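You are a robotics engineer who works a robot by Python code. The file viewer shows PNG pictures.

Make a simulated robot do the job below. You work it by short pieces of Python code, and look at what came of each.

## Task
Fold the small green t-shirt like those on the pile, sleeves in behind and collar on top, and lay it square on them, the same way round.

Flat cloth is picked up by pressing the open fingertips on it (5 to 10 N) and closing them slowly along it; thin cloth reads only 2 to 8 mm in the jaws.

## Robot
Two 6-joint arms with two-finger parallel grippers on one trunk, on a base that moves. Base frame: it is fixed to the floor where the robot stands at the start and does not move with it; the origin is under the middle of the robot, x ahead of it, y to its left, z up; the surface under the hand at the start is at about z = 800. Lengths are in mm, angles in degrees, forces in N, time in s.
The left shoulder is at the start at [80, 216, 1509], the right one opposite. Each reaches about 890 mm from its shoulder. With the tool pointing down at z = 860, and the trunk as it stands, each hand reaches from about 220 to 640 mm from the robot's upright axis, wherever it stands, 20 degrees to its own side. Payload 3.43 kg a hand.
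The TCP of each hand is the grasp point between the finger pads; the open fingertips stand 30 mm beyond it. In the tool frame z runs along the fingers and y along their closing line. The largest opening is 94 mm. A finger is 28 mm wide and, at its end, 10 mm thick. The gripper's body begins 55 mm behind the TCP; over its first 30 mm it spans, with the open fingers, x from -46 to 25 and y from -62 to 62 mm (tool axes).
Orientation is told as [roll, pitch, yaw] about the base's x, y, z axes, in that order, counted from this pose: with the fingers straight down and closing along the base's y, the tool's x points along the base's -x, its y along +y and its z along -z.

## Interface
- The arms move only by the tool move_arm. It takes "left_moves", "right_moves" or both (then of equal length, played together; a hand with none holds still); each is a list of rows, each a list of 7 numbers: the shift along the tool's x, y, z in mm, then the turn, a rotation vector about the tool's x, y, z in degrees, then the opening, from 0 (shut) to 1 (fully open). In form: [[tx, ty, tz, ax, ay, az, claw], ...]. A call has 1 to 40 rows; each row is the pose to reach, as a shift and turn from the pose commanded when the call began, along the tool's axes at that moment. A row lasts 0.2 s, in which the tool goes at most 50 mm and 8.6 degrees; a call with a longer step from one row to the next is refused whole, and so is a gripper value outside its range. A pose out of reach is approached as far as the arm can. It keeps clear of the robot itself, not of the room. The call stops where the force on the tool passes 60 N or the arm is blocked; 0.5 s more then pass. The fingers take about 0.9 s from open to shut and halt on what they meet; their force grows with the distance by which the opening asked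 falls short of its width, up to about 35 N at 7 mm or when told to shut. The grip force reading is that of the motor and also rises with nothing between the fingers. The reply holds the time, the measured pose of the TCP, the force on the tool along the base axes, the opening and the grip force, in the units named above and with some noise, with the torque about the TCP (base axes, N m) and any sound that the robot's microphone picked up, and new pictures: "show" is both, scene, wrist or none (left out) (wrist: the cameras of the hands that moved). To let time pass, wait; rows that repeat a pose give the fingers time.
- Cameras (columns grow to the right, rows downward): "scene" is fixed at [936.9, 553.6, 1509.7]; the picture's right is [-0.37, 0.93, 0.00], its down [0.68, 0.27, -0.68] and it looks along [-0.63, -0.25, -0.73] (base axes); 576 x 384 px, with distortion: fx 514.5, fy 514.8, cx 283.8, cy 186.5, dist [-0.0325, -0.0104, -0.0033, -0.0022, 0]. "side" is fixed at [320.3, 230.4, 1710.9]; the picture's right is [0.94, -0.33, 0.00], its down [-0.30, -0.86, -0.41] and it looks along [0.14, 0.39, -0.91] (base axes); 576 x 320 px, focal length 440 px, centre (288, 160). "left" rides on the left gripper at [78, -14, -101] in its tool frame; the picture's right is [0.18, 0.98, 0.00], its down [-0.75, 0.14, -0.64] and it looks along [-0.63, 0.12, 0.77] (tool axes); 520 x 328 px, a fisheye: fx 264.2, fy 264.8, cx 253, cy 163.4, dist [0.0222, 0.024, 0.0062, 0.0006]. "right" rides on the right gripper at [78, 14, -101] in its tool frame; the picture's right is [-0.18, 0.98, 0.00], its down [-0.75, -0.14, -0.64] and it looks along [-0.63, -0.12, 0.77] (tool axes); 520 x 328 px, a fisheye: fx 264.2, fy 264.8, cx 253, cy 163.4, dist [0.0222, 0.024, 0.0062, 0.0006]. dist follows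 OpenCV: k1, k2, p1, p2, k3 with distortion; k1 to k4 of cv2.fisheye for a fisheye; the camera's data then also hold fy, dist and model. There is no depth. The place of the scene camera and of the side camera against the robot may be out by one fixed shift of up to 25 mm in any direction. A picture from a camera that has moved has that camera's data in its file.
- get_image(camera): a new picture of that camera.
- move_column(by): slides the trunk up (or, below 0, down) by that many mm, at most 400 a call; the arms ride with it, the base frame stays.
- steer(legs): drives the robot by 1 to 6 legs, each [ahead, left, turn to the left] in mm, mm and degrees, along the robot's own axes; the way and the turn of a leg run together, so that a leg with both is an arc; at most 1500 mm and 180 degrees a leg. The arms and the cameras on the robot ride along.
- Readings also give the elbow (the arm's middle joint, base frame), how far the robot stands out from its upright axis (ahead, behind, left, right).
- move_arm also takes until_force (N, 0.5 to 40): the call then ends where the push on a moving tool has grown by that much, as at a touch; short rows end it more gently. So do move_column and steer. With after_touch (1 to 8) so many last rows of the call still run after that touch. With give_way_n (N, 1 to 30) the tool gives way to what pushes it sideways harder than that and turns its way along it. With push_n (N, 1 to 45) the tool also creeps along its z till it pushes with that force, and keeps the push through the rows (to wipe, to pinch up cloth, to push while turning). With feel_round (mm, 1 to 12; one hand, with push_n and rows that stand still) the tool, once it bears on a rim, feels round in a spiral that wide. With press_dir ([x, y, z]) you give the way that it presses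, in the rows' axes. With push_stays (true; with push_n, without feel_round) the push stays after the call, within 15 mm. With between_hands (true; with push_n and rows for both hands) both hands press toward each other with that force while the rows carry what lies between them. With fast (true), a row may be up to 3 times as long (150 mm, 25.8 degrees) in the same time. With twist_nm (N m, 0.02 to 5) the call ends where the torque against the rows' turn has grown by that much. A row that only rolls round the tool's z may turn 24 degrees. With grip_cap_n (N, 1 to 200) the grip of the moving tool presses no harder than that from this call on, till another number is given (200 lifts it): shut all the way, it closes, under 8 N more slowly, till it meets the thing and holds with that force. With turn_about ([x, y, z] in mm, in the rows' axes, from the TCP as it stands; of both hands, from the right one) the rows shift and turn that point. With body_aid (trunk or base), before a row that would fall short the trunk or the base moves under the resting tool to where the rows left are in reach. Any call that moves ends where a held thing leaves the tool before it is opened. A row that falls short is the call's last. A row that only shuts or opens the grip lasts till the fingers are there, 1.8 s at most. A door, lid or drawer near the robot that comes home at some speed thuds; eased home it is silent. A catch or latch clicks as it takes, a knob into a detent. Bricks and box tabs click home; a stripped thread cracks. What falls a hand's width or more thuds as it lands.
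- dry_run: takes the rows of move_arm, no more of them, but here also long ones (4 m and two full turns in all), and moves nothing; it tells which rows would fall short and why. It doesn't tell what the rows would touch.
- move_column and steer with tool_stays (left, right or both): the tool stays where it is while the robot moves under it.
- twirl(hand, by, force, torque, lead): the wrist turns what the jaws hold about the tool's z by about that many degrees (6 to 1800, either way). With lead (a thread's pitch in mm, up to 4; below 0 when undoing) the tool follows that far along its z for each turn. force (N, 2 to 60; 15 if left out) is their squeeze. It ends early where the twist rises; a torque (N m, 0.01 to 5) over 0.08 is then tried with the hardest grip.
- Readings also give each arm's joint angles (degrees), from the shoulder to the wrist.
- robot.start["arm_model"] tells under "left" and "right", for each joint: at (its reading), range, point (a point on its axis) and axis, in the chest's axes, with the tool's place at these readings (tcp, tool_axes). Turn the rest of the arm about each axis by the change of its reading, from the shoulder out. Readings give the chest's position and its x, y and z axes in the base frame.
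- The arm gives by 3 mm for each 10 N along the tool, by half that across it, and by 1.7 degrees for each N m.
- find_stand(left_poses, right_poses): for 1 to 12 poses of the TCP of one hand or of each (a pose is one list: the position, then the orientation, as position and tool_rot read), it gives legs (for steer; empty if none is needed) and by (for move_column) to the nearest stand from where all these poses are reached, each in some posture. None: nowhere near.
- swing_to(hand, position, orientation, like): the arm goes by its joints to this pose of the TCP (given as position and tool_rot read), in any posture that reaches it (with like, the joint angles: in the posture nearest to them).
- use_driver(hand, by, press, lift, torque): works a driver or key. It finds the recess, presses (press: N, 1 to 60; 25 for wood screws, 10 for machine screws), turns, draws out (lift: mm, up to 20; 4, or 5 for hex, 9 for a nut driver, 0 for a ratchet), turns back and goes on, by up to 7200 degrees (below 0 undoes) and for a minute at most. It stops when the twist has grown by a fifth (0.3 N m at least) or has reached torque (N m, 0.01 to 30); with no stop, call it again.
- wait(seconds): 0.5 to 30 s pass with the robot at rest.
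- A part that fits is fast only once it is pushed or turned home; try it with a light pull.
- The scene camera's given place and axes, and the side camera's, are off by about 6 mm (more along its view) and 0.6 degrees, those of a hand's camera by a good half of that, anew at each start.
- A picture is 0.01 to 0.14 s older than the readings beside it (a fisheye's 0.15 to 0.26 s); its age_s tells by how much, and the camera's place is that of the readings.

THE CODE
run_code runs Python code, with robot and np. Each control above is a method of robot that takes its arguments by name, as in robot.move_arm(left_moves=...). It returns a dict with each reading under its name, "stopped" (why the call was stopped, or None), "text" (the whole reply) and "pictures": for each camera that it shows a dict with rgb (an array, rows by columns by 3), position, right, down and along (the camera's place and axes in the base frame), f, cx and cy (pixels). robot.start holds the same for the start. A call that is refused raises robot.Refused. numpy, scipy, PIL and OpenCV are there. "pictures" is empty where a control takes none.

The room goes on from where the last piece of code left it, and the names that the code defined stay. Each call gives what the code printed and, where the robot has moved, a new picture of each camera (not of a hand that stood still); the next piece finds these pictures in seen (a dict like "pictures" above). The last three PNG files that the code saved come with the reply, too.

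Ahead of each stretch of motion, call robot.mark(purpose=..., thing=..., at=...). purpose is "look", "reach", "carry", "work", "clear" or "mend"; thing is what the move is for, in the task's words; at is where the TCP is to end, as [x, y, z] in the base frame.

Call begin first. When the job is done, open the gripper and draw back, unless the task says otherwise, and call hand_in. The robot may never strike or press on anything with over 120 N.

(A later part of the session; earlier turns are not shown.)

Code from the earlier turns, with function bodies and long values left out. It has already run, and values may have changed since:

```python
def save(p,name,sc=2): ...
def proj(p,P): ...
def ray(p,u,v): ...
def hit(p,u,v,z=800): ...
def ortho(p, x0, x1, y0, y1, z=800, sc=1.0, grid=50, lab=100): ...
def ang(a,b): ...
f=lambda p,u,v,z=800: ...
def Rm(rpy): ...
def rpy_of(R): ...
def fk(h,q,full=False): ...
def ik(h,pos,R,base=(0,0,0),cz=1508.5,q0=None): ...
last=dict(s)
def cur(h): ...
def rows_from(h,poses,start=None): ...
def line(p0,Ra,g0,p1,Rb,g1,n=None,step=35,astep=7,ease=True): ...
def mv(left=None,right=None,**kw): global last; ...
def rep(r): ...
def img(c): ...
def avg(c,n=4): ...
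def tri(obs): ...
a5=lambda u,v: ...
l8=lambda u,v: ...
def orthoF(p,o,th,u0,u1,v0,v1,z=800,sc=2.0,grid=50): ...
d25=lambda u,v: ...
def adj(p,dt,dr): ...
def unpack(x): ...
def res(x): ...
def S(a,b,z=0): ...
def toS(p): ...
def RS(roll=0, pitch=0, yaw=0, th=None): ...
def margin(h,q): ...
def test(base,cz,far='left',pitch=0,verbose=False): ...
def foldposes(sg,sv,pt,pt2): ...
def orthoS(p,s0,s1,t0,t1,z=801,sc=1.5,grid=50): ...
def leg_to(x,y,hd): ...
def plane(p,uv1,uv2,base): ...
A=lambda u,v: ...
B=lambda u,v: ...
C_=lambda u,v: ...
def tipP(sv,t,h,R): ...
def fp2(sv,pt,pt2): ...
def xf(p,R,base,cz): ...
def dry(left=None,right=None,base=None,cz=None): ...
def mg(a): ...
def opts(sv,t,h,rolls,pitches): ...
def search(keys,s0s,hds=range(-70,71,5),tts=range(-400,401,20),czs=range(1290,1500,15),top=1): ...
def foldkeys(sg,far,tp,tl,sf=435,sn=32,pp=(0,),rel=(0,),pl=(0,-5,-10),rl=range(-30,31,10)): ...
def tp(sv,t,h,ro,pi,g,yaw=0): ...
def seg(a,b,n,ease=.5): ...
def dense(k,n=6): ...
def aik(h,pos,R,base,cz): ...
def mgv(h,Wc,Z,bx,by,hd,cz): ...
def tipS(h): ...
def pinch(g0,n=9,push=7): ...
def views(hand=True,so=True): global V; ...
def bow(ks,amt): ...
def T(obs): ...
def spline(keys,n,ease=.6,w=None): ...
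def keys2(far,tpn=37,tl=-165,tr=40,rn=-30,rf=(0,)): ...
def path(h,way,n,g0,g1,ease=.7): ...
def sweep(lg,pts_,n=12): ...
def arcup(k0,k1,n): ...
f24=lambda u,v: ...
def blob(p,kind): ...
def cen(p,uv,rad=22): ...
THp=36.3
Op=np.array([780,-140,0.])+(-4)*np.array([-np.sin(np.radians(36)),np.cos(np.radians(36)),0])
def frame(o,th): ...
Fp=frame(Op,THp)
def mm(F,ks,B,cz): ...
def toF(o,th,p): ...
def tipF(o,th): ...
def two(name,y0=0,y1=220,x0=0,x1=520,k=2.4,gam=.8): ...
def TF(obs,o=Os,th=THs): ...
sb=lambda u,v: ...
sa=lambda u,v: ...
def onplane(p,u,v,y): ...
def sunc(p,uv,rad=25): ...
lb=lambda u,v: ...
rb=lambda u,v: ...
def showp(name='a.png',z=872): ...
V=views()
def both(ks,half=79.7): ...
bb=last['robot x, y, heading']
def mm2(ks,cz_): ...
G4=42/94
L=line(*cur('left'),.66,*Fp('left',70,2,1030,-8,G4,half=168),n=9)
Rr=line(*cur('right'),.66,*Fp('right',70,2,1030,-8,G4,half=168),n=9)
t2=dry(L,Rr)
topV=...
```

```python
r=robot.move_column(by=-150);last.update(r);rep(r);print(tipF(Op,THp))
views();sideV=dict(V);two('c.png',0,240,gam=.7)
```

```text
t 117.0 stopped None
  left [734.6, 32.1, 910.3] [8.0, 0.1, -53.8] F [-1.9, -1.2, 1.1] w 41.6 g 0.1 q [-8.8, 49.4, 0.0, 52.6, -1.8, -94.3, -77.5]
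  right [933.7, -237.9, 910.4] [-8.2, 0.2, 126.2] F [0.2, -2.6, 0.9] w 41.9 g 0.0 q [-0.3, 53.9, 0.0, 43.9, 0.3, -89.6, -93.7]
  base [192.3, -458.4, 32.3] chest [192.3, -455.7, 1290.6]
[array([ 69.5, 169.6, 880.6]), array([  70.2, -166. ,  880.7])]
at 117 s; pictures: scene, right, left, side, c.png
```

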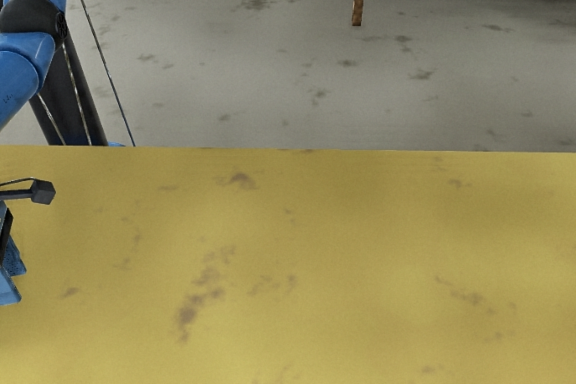

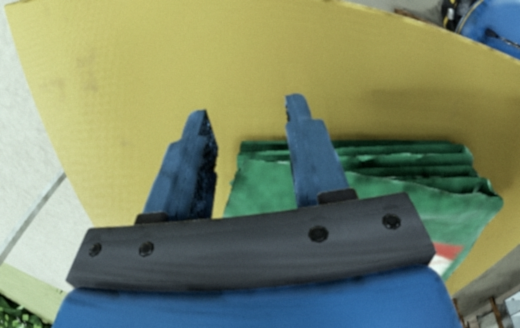

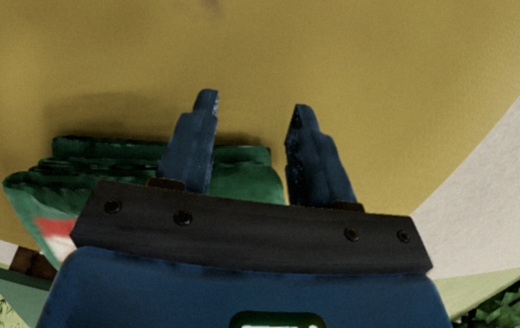

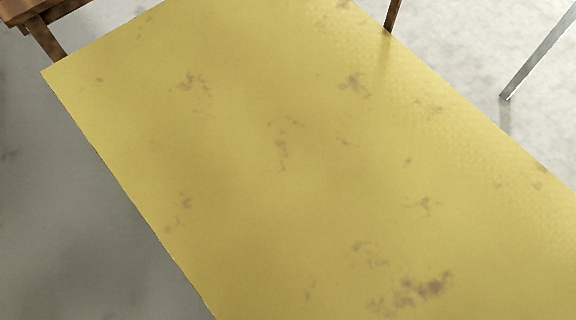

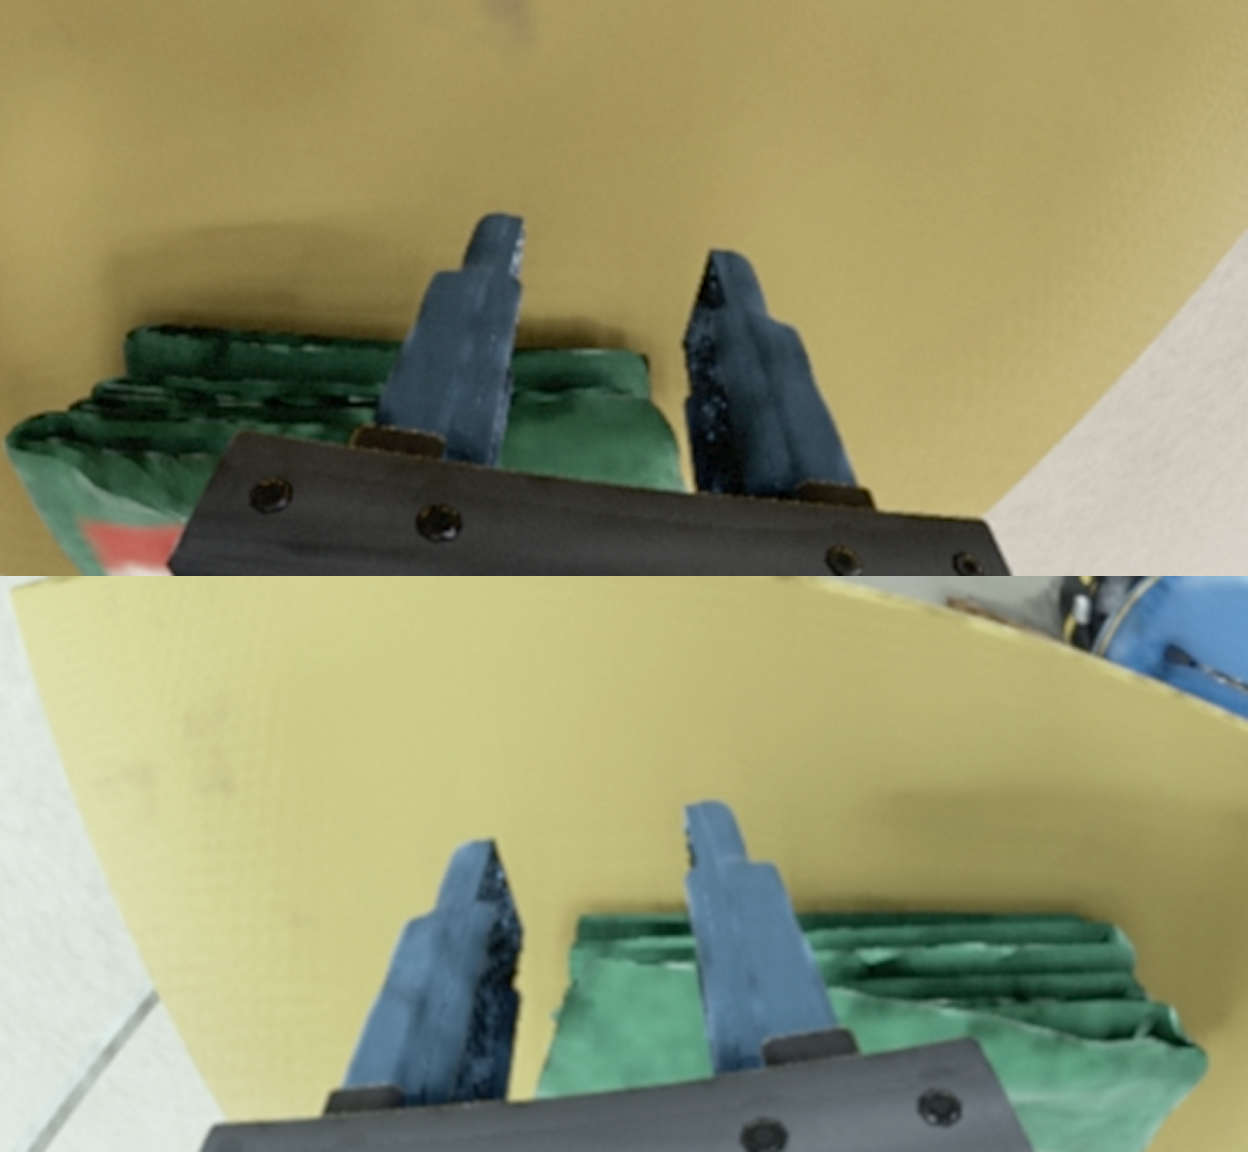

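```python
def atx(p,u,v,z):
    return toF(Op,THp,hit(p,*f24(u,v),z)).round()
for nm,p,uv in(('L top',topV['left'],(570,197)),('L side',sideV['left'],(610,392)),('R top',topV['right'],(650,770-576)),('R side',sideV['right'],(620,963-576))):
    print(nm,toF(Op,THp,p['position']).round(),[atx(p,*uv,z) for z in(840,850,860,870,880)])
print('R corner',TF([(topV['right'],*f24(622,771-576)),(sideV['right'],*f24(577,962-576))],Op,THp))
print('pile base L',atx(sideV['left'],600,348,803),atx(sideV['left'],140,327,803),'R',atx(sideV['right'],600,915-576,803),atx(sideV['right'],1080,915-576,803))
print('neck tips',TF([(topV['left'],*f24(637,300)),(topV['right'],*f24(616,1043-576))],Op,THp),TF([(topV['left'],*f24(601,450)),(topV['right'],*f24(580,903-576))],Op,THp))
print('door',TF([(topV['left'],*f24(258,364)),(topV['right'],*f24(948,988-576))],Op,THp))
```

```text
L top [  38.  246. 1157.] [array([ 85., 114., 840.]), array([ 84., 118., 850.]), array([ 82., 122., 860.]), array([ 81., 126., 870.]), array([ 79., 131., 880.])]
L side [  37.  246. 1008.] [array([ 87., 105., 840.]), array([ 84., 113., 850.]), array([ 81., 122., 860.]), array([ 78., 130., 870.]), array([ 75., 138., 880.])]
R top [  36. -243. 1157.] [array([  83., -113.,  840.]), array([  82., -117.,  850.]), array([  80., -121.,  860.]), array([  79., -125.,  870.]), array([  77., -129.,  880.])]
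R side [  36. -244. 1008.] [array([  83., -104.,  840.]), array([  80., -112.,  850.]), array([  77., -121.,  860.]), array([  74., -129.,  870.]), array([  72., -137.,  880.])]
R corner (array([  93., -121.,  858.]), [np.float64(1.7), np.float64(1.7)])
pile base L [ 90.  97. 803.] [-104.   95.  803.] R [ 97. -99. 803.] [-106.  -86.  803.]
neck tips (array([129.,  68., 867.]), [np.float64(1.8), np.float64(1.8)]) (array([129., -49., 868.]), [np.float64(1.3), np.float64(1.3)])
door (array([-83.,  20., 880.]), [np.float64(0.2), np.float64(0.2)])
at 117 s; pictures: none, as the robot has not moved
```

```python
def hp(x,y,z,pi,g,half): return Fp('left',x,y,z,pi,g,half=half),Fp('right',x,y,z,pi,g,half=half)
def run(keys,**kw):
    ps=[hp(*k) for k in keys];L=[p[0] for p in ps];Rr=[p[1] for p in ps]
    t2=dry(L,Rr)
    if 'every row' not in t2: print(t2);return None
    r=mv(L,Rr,**kw);print(tipF(Op,THp));return r
keys=[(66,2,872,-7,G4,163),(61,2,861,-6,G4,154),(58,2,855,-5,G4,144),(58,2,854,-5,G4,136),(58,2,854,-5,G4,128),(58,3,854,-5,G4,121),(58,3,855,-5,G4,115),(58,3,857,-5,G4,110),(58,3,859,-5,G4,106),(58,3,860,-5,G4,103)]
robot.mark(purpose='mend',thing='spread shoulder folds of the small green t-shirt',at=[float(x) for x in hp(*keys[-1])[0][0]])
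r=run(keys,until_force=9)
views();two('c.png',0,240,gam=.7)
```

```text
t 120.6 stopped stopped in row 9 (left hand): the force on the tool changed by as much as was asked; the commanded pose now lies on the row's line, as far along as the tool got
  left [756.6, -13.7, 884.7] [5.1, 0.4, -53.5] F [-2.3, 0.7, -1.0] w 41.6 g 0.0 q [-13.3, 53.2, 0.0, 41.0, -1.9, -89.4, -72.5]
  right [894.3, -202.6, 883.3] [-5.0, 0.4, 125.9] F [1.6, -0.5, -0.8] w 41.9 g 0.0 q [-5.1, 53.7, 0.0, 39.6, -0.6, -88.4, -88.6]
  base [192.2, -458.4, 32.3] chest [192.5, -455.6, 1290.6]
  > left joints allow a turn about the tool's z of: [100.0, -240.0]
  > right joints allow a turn about the tool's z of: [260.0, -80.0]
  > stopped in row 9 (left hand): the force on the tool changed by as much as was asked; the commanded pose now lies on the row's line, as far along as the tool got
[array([ 58.6, 119.9, 854.8]), array([  57.7, -114.3,  853.4])]
at 121 s; pictures: scene, right, left, side, c.png
```

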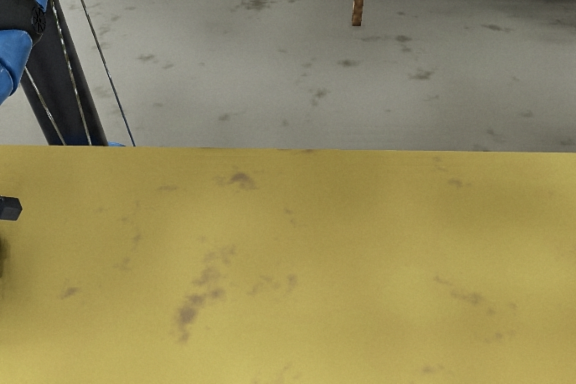

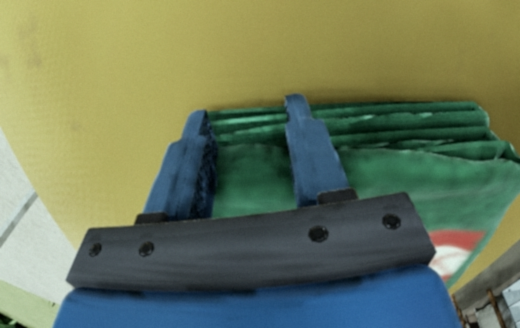

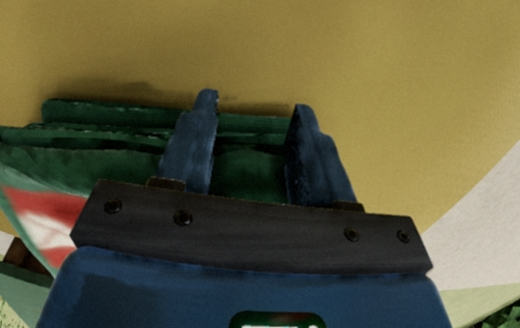

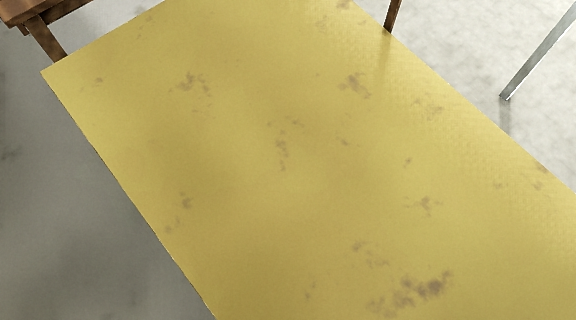

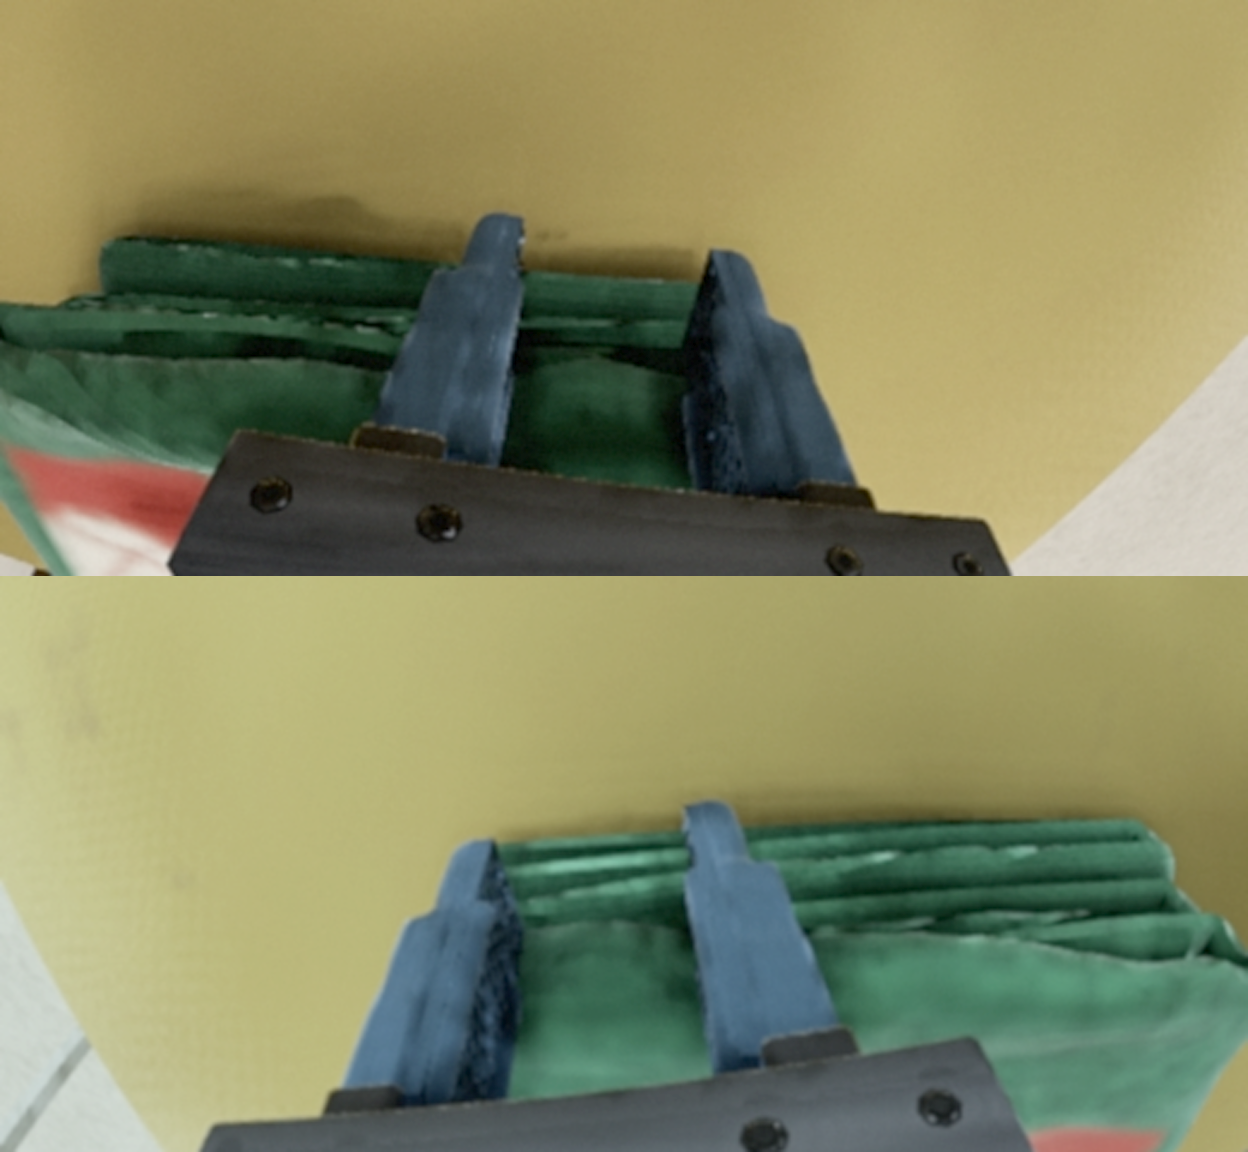

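```python
keys=[(58,3,859,-5,G4,118),(58,3,864,-5,G4,117),(58,3,866,-5,G4,113),(58,3,866,-5,G4,108),(58,3,866,-5,G4,104)]
robot.mark(purpose='mend',thing='spread shoulder folds of the small green t-shirt',at=[float(x) for x in hp(*keys[-1])[0][0]])
r=run(keys,until_force=9)
views();two('b.png',0,240,gam=.7)
if r['stopped'] is None:
    keys=[(58,3,865,-5,G4,110),(58,3,864,-5,G4,120),(58,3,865,-5,G4,132),(56,3,872,-6,G4,143),(52,3,888,-7,G4,150),(44,3,910,-9,G4,150),(34,3,932,-11,G4,143),(24,3,950,-13,G4,132),(18,3,960,-14,G4,122)]
    r=run(keys)
    views();v2=dict(V);showp(z=868);two('c.png',0,240,gam=.7)
```

```text
t 122.1 stopped None
  left [764.2, -25.0, 894.3] [4.9, -0.1, -53.5] F [-0.2, 3.9, 0.6] w 41.6 g 0.1 q [-14.3, 54.2, 0.0, 40.6, -1.5, -90.2, -71.4]
  right [886.4, -191.0, 895.5] [-4.7, -0.4, 126.7] F [-1.1, -1.3, 0.7] w 41.9 g 0.1 q [-6.0, 54.1, 0.0, 41.1, 0.3, -90.5, -88.4]
  base [192.3, -458.4, 32.3] chest [192.8, -455.5, 1290.6]
  > left joints allow a turn about the tool's z of: [100.0, -240.0]
  > right joints allow a turn about the tool's z of: [260.0, -80.0]
[array([ 57.9, 106. , 864.4]), array([ 58. , -99.9, 865.6])]
t 124.4 stopped None
  left [716.2, -35.8, 989.2] [14.0, -0.1, -54.1] F [-1.3, 1.1, 0.1] w 41.6 g 0.0 q [-14.9, 41.9, 0.0, 81.2, -4.6, -109.8, -73.5]
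  right [861.2, -232.7, 989.3] [-14.2, -0.2, 126.3] F [-1.0, -0.4, 0.4] w 41.9 g 0.0 q [-4.5, 42.0, 0.0, 81.1, 0.1, -108.9, -89.5]
  base [192.2, -458.4, 32.3] chest [192.7, -455.5, 1290.6]
  > left joints allow a turn about the tool's z of: [90.0, -240.0]
  > right joints allow a turn about the tool's z of: [260.0, -80.0]
[array([ 17.5, 125.6, 960.1]), array([  17.9, -118.7,  960.2])]
at 124 s; pictures: scene, right, left, side, b.png, a.png, c.png
```

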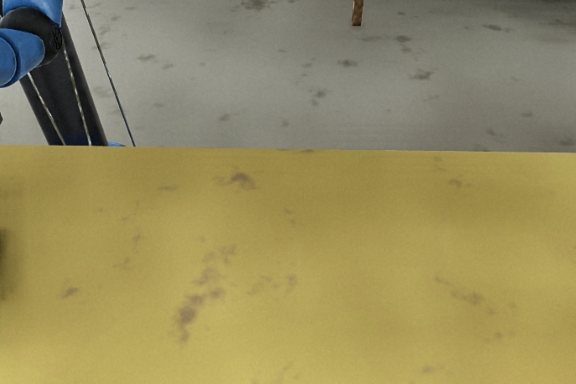

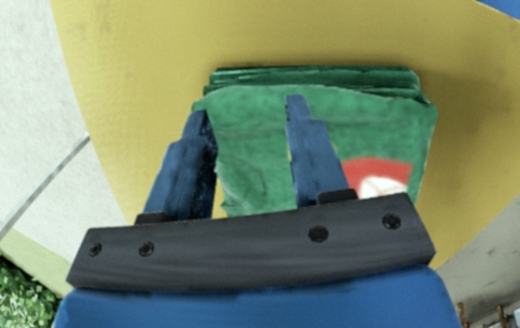

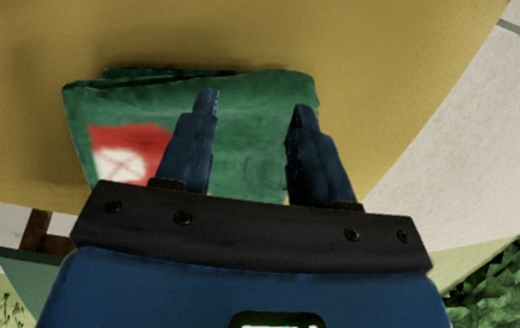

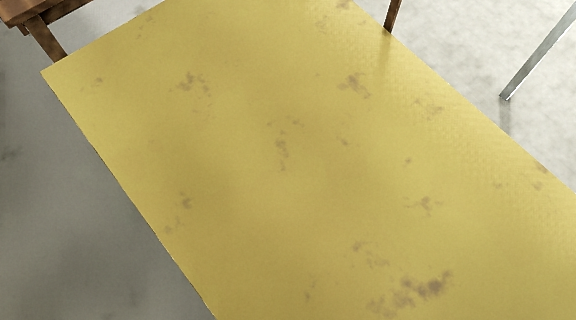

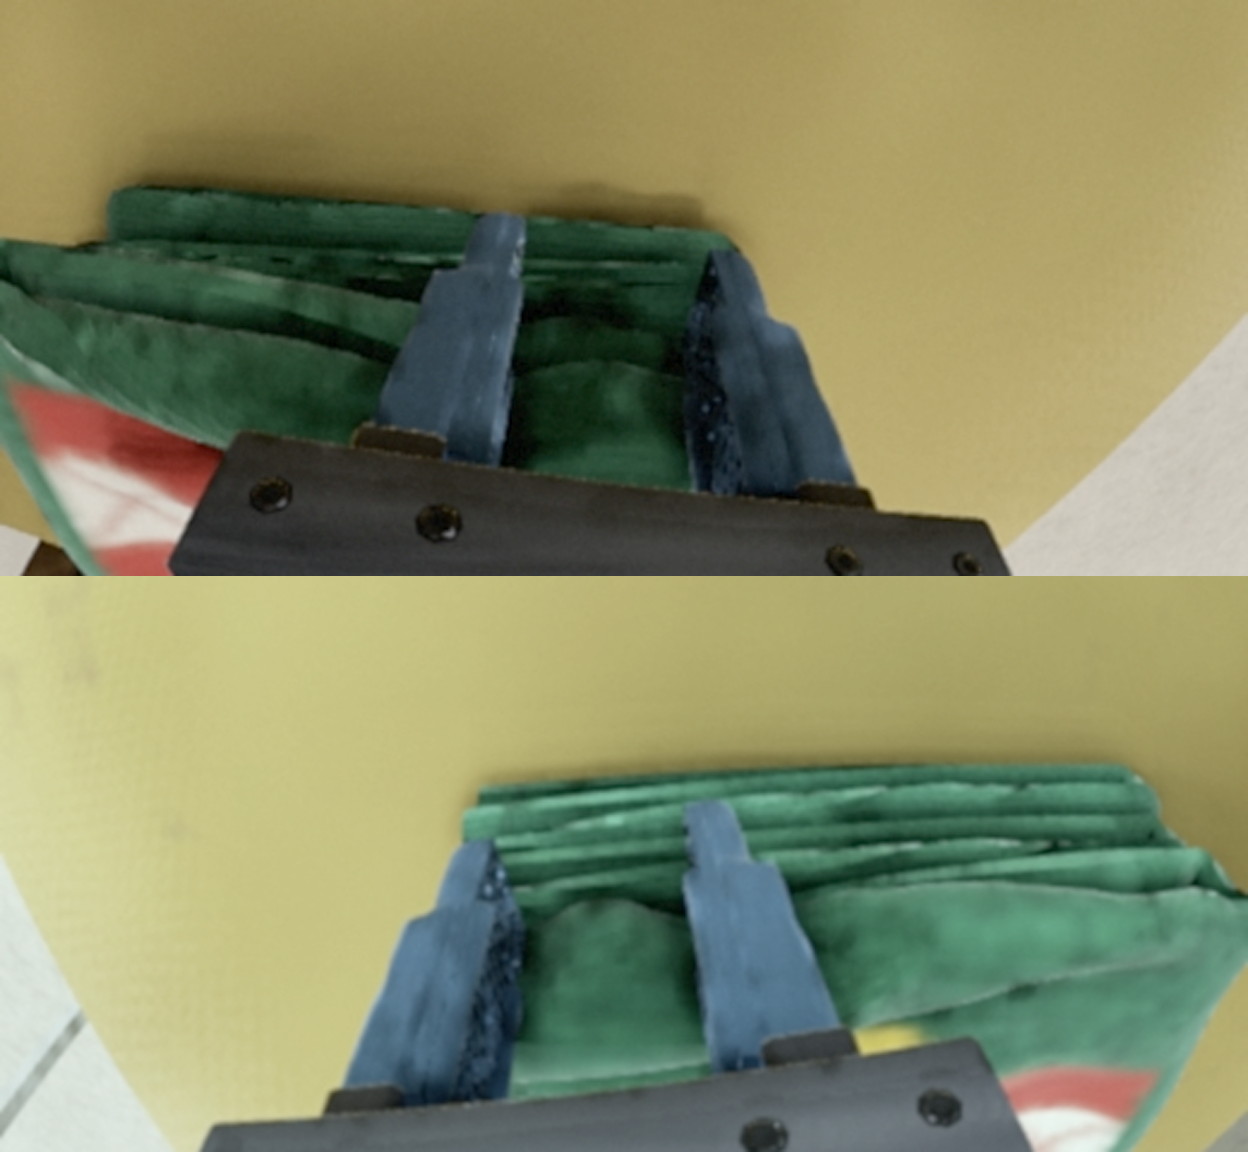

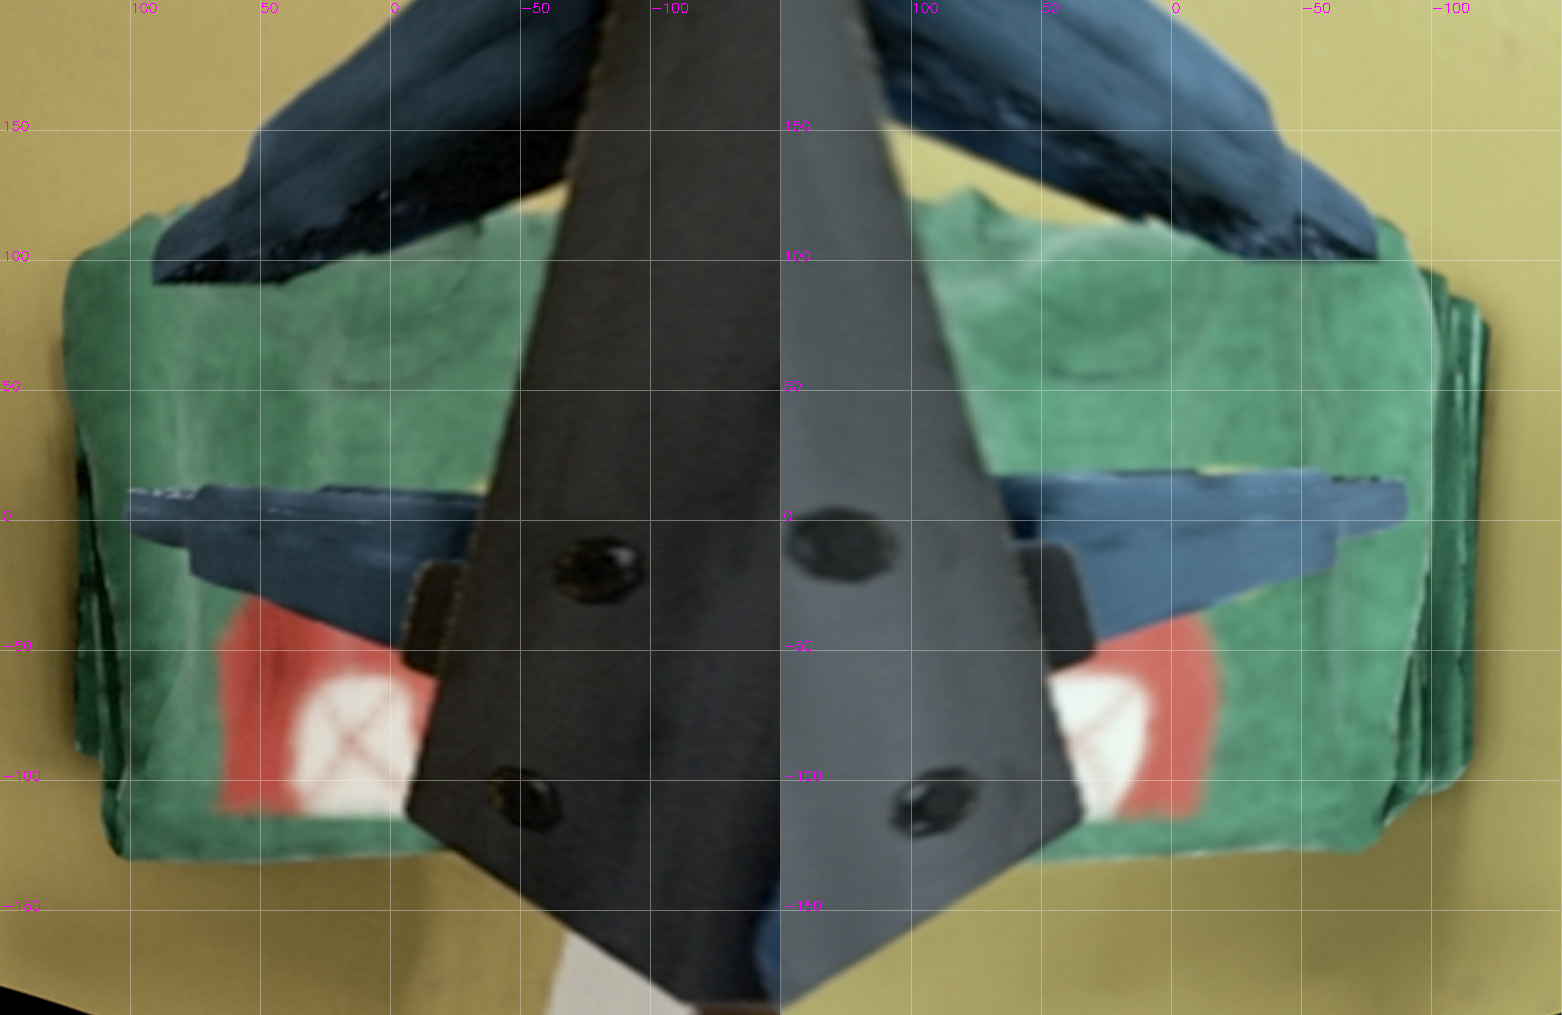

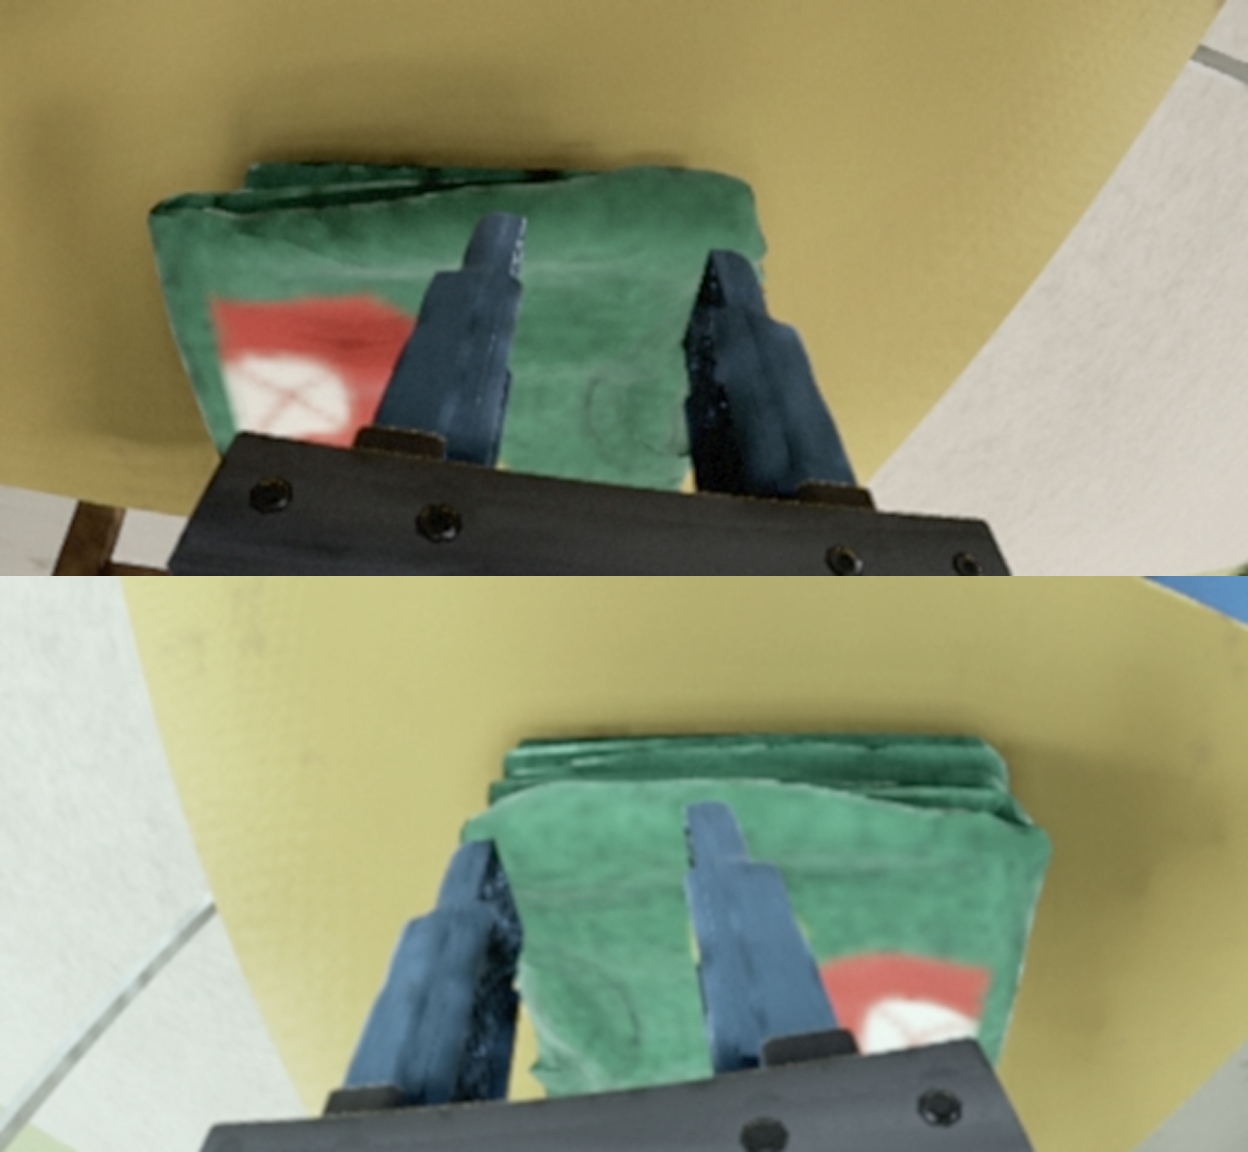

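```python
robot.mark(purpose='clear',thing='small green t-shirt on the pile',at=[float(x) for x in hp(-15,3,1040,-14,1,95)[0][0]])
r=robot.move_column(by=90);last.update(r);rep(r)
ks=seg((18,3,1050,-14,G4,122),(-22,3,1045,-15,1,95),5)
r=run([tuple(k) for k in ks])
views();v3=dict(V);showp(z=875);two('c.png',0,240,gam=.7)
```

```text
t 126.0 stopped None
  left [716.8, -35.4, 1078.8] [14.0, -0.1, -54.1] F [-0.6, 1.1, 0.8] w 41.6 g 0.0 q [-14.8, 42.0, 0.0, 81.1, -4.6, -109.7, -73.5]
  right [861.3, -232.9, 1078.2] [-14.1, -0.2, 126.3] F [-1.2, 0.1, 1.0] w 41.9 g 0.1 q [-4.4, 41.9, 0.0, 81.1, 0.1, -108.9, -89.5]
  base [192.2, -458.4, 32.3] chest [192.9, -455.3, 1380.6]
t 127.5 stopped None
  left [699.5, -82.0, 1074.3] [15.0, -0.3, -53.5] F [1.0, 3.4, 1.2] w 94.1 g 0.1 q [-19.2, 36.9, 0.0, 89.7, -6.1, -112.5, -69.5]
  right [812.6, -234.9, 1074.5] [-15.1, 0.4, 126.3] F [-0.2, -0.9, 0.8] w 94.1 g 0.0 q [-7.7, 35.4, 0.0, 92.5, -1.4, -112.9, -87.2]
  base [192.2, -458.4, 32.3] chest [192.7, -455.5, 1380.6]
  > left joints allow a turn about the tool's z of: [100.0, -240.0]
  > right joints allow a turn about the tool's z of: [260.0, -80.0]
[array([ -22.8,   98.3, 1045.3]), array([ -22.1,  -92. , 1045.5])]
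at 127 s; pictures: scene, right, left, side, a.png, c.png
```

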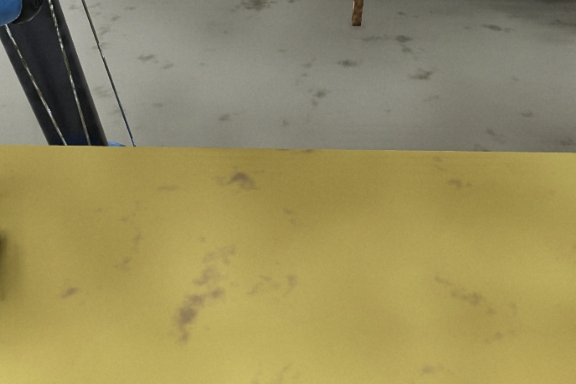

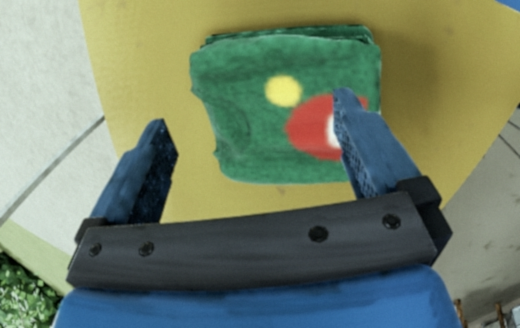

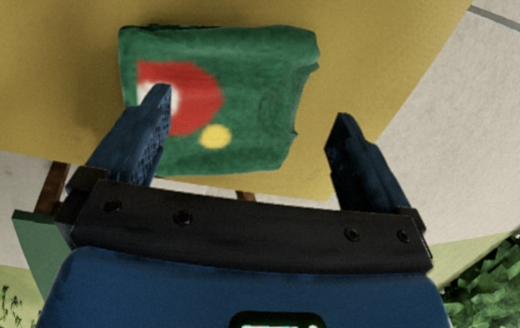

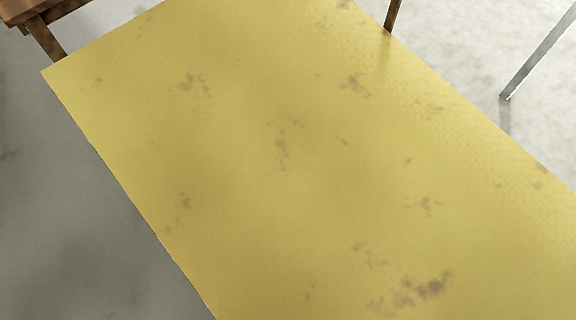

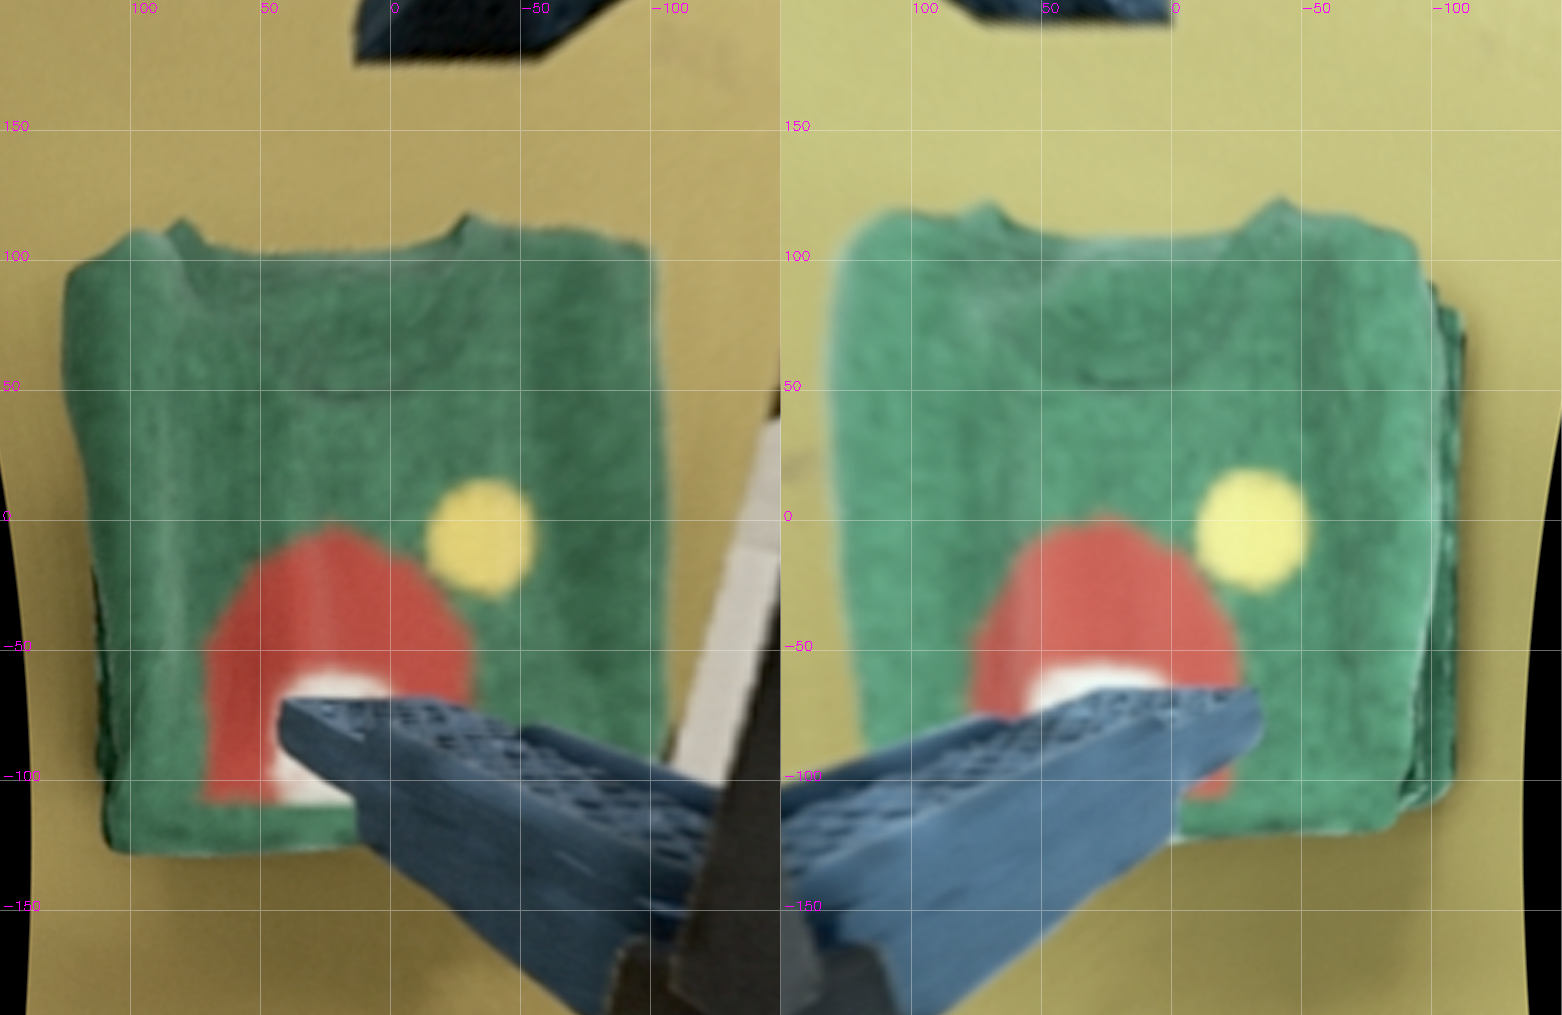

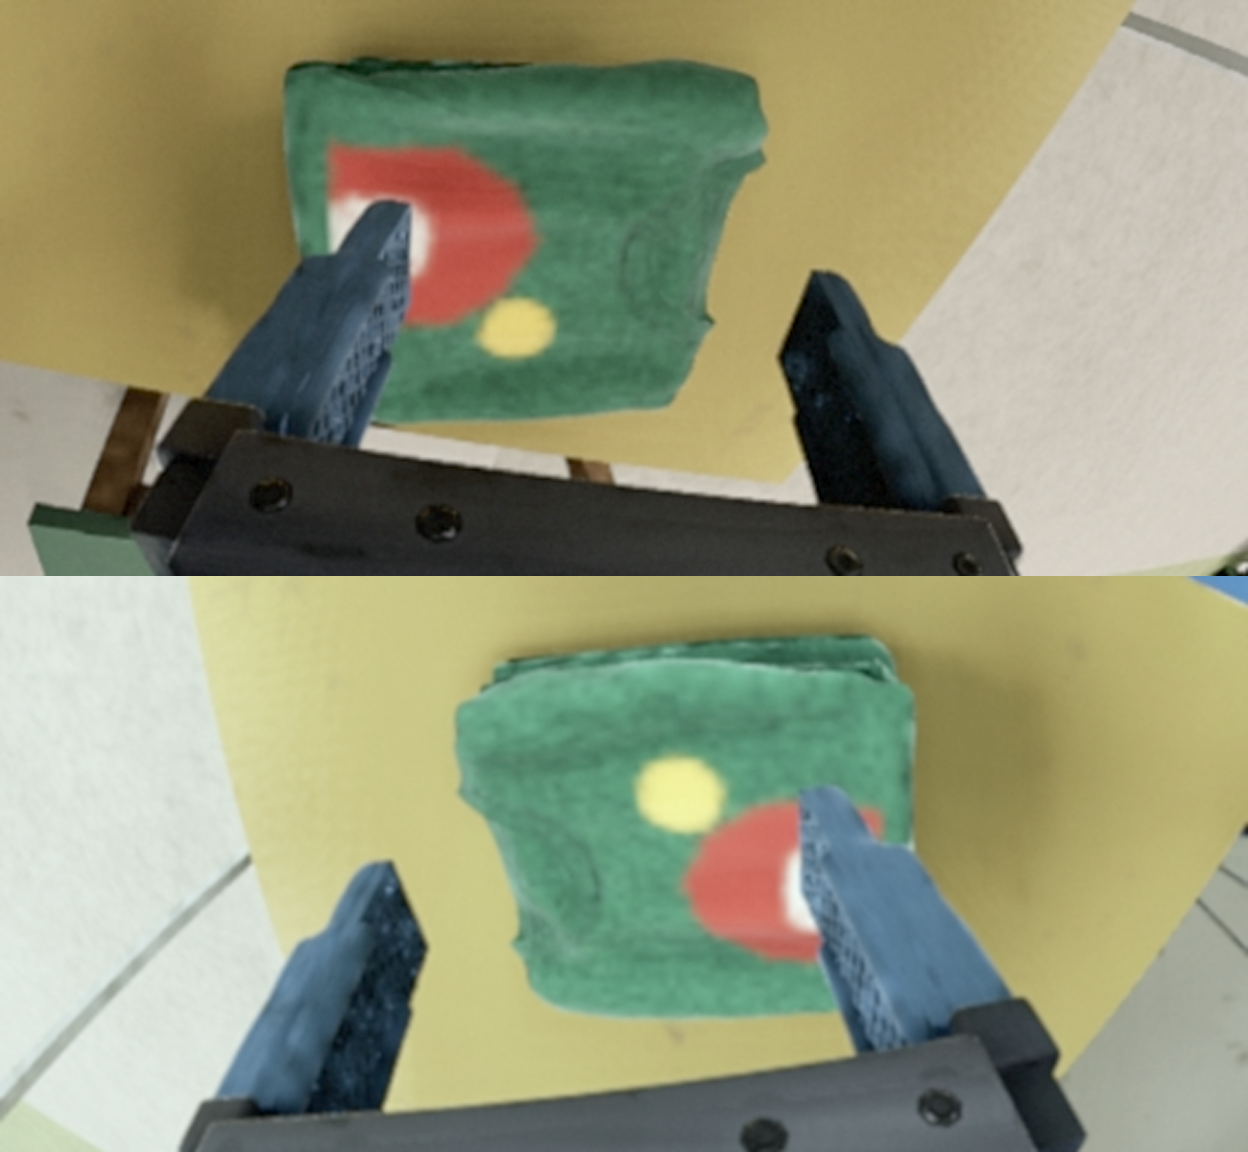

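```python
l3=lambda u,v:(v3['left'],*f24(u,v));r3=lambda u,v:(v3['right'],*f24(u,v-576))
for nm,a,b in(('sun',(517,328),(681,794)),('barn apex',(538,241),(682,886)),('neck L',(765,160),(513,944)),('neck R',(714,322),(460,792)),('neckline',(622,268),(599,884))):
    print(nm,TF([l3(*a),r3(*b)],Op,THp))
print('pile base R now',atx(v3['right'],505,663-576,803),atx(v3['right'],865,637-576,803))
print('pile base L now',atx(v2['left'],255,164,803),atx(v2['left'],540,171,803))
print('pile base R v2',atx(v2['right'],525,741-576,803),atx(v2['right'],975,738-576,803))
for nm,p,uv in(('L v2',v2['left'],(650,168)),('L v3',v3['left'],(675,61)),('L from right',v3['right'],(640,1019-576)),('R v2',v2['right'],(620,783-576)),('R v3',v3['right'],(600,666-576)),('R from left',v3['left'],(590,413))):
    print(nm,[atx(p,*uv,z) for z in(860,870,880,890)])
```

```text
sun (array([ -6., -33., 877.]), [np.float64(1.0), np.float64(1.0)])
barn apex (array([ -0.,  23., 877.]), [np.float64(1.6), np.float64(1.6)])
neck L (array([125.,  77., 864.]), [np.float64(2.1), np.float64(2.1)])
neck R (array([128., -38., 863.]), [np.float64(2.0), np.float64(2.0)])
neckline (array([ 44.,  14., 888.]), [np.float64(1.2), np.float64(1.2)])
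pile base R now [109. -97. 803.] [-104.  -93.  803.]
pile base L now [-104.   96.  803.] [ 28.  95. 803.]
pile base R v2 [104. -99. 803.] [-110.  -90.  803.]
L v2 [array([ 60., 121., 860.]), array([ 56., 125., 870.]), array([ 52., 129., 880.]), array([ 48., 132., 890.])]
L v3 [array([ 57., 122., 860.]), array([ 53., 124., 870.]), array([ 48., 126., 880.]), array([ 44., 128., 890.])]
L from right [array([ 49., 149., 860.]), array([ 45., 139., 870.]), array([ 41., 128., 880.]), array([ 38., 118., 890.])]
R v2 [array([ 42., -97., 860.]), array([  38., -101.,  870.]), array([  35., -106.,  880.]), array([  32., -110.,  890.])]
R v3 [array([ 30., -99., 860.]), array([  27., -102.,  870.]), array([  24., -104.,  880.]), array([  20., -106.,  890.])]
R from left [array([  56., -118.,  860.]), array([  51., -108.,  870.]), array([ 47., -99., 880.]), array([ 43., -89., 890.])]
at 127 s; pictures: none, as the robot has not moved
```

```python
robot.mark(purpose='mend',thing='left shoulder fold of the small green t-shirt',at=[float(x) for x in hp(58,-6.5,865,-5,G4,106)[0][0]])
r=run([tuple(k) for k in spline([(-22,3,1045,-15,1,95),(25,6,1010,-10,.65,132),(58,8,957,-5,G4,146)],8,w=[0,70,135])])
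assert r is not None and r['stopped'] is None
r=robot.move_column(by=-90);last.update(r);rep(r);print(tipF(Op,THp))
r=run([(58,7,865,-5,G4,140),(58,6,865,-5,G4,132),(58,4,865,-5,G4,124),(58,1,865,-5,G4,117),(58,-2,865,-5,G4,112),(58,-5,865,-5,G4,108),(58,-7,865,-5,G4,106)],until_force=9)
views();two('b.png',0,240,gam=.7)
```

```text
t 130.2 stopped None
  left [735.9, 13.5, 987.0] [5.0, 0.3, -53.7] F [-0.3, 1.7, 2.0] w 42.6 g 0.0 q [-10.3, 50.3, 0.0, 48.8, -1.5, -94.4, -75.8]
  right [908.4, -221.7, 986.2] [-5.0, -0.2, 126.3] F [-1.1, -0.7, 0.5] w 41.9 g 0.0 q [-2.7, 53.5, 0.0, 42.4, 0.4, -90.9, -91.4]
  base [192.3, -458.4, 32.3] chest [192.8, -455.4, 1380.6]
  > left joints allow a turn about the tool's z of: [90.0, -240.0]
  > right joints allow a turn about the tool's z of: [260.0, -80.0]
[array([ 58. , 154. , 957.1]), array([  57.7, -137.8,  956.3])]
t 131.9 stopped None
  left [736.4, 13.9, 898.3] [5.0, 0.2, -53.7] F [1.7, 3.2, 1.5] w 42.6 g 0.0 q [-10.2, 50.5, 0.0, 48.6, -1.5, -94.3, -75.8]
  right [908.4, -221.5, 897.2] [-5.1, -0.2, 126.3] F [-0.8, -0.9, 1.2] w 41.9 g 0.0 q [-2.7, 53.6, 0.0, 42.3, 0.4, -90.9, -91.4]
  base [192.3, -458.4, 32.3] chest [192.4, -455.6, 1290.8]
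[array([ 58.6, 153.9, 868.4]), array([  57.9, -137.6,  867.3])]
t 134.6 stopped None
  left [768.0, -30.7, 894.0] [4.9, 0.3, -53.7] F [-2.2, 0.8, 0.8] w 42.6 g 0.2 q [-15.1, 55.1, 0.0, 38.8, -1.9, -89.4, -71.0]
  right [894.1, -201.7, 894.4] [-5.0, -0.2, 126.4] F [-0.1, 0.4, 0.0] w 41.9 g 0.0 q [-4.9, 53.6, 0.0, 41.8, 0.1, -90.4, -89.2]
  base [192.2, -458.4, 32.3] chest [192.6, -455.4, 1290.8]
  > left joints allow a turn about the tool's z of: [100.0, -240.0]
  > right joints allow a turn about the tool's z of: [260.0, -80.0]
[array([ 57.6,  99.3, 864.1]), array([  58.1, -113.2,  864.5])]
at 135 s; pictures: scene, right, left, side, b.png
```

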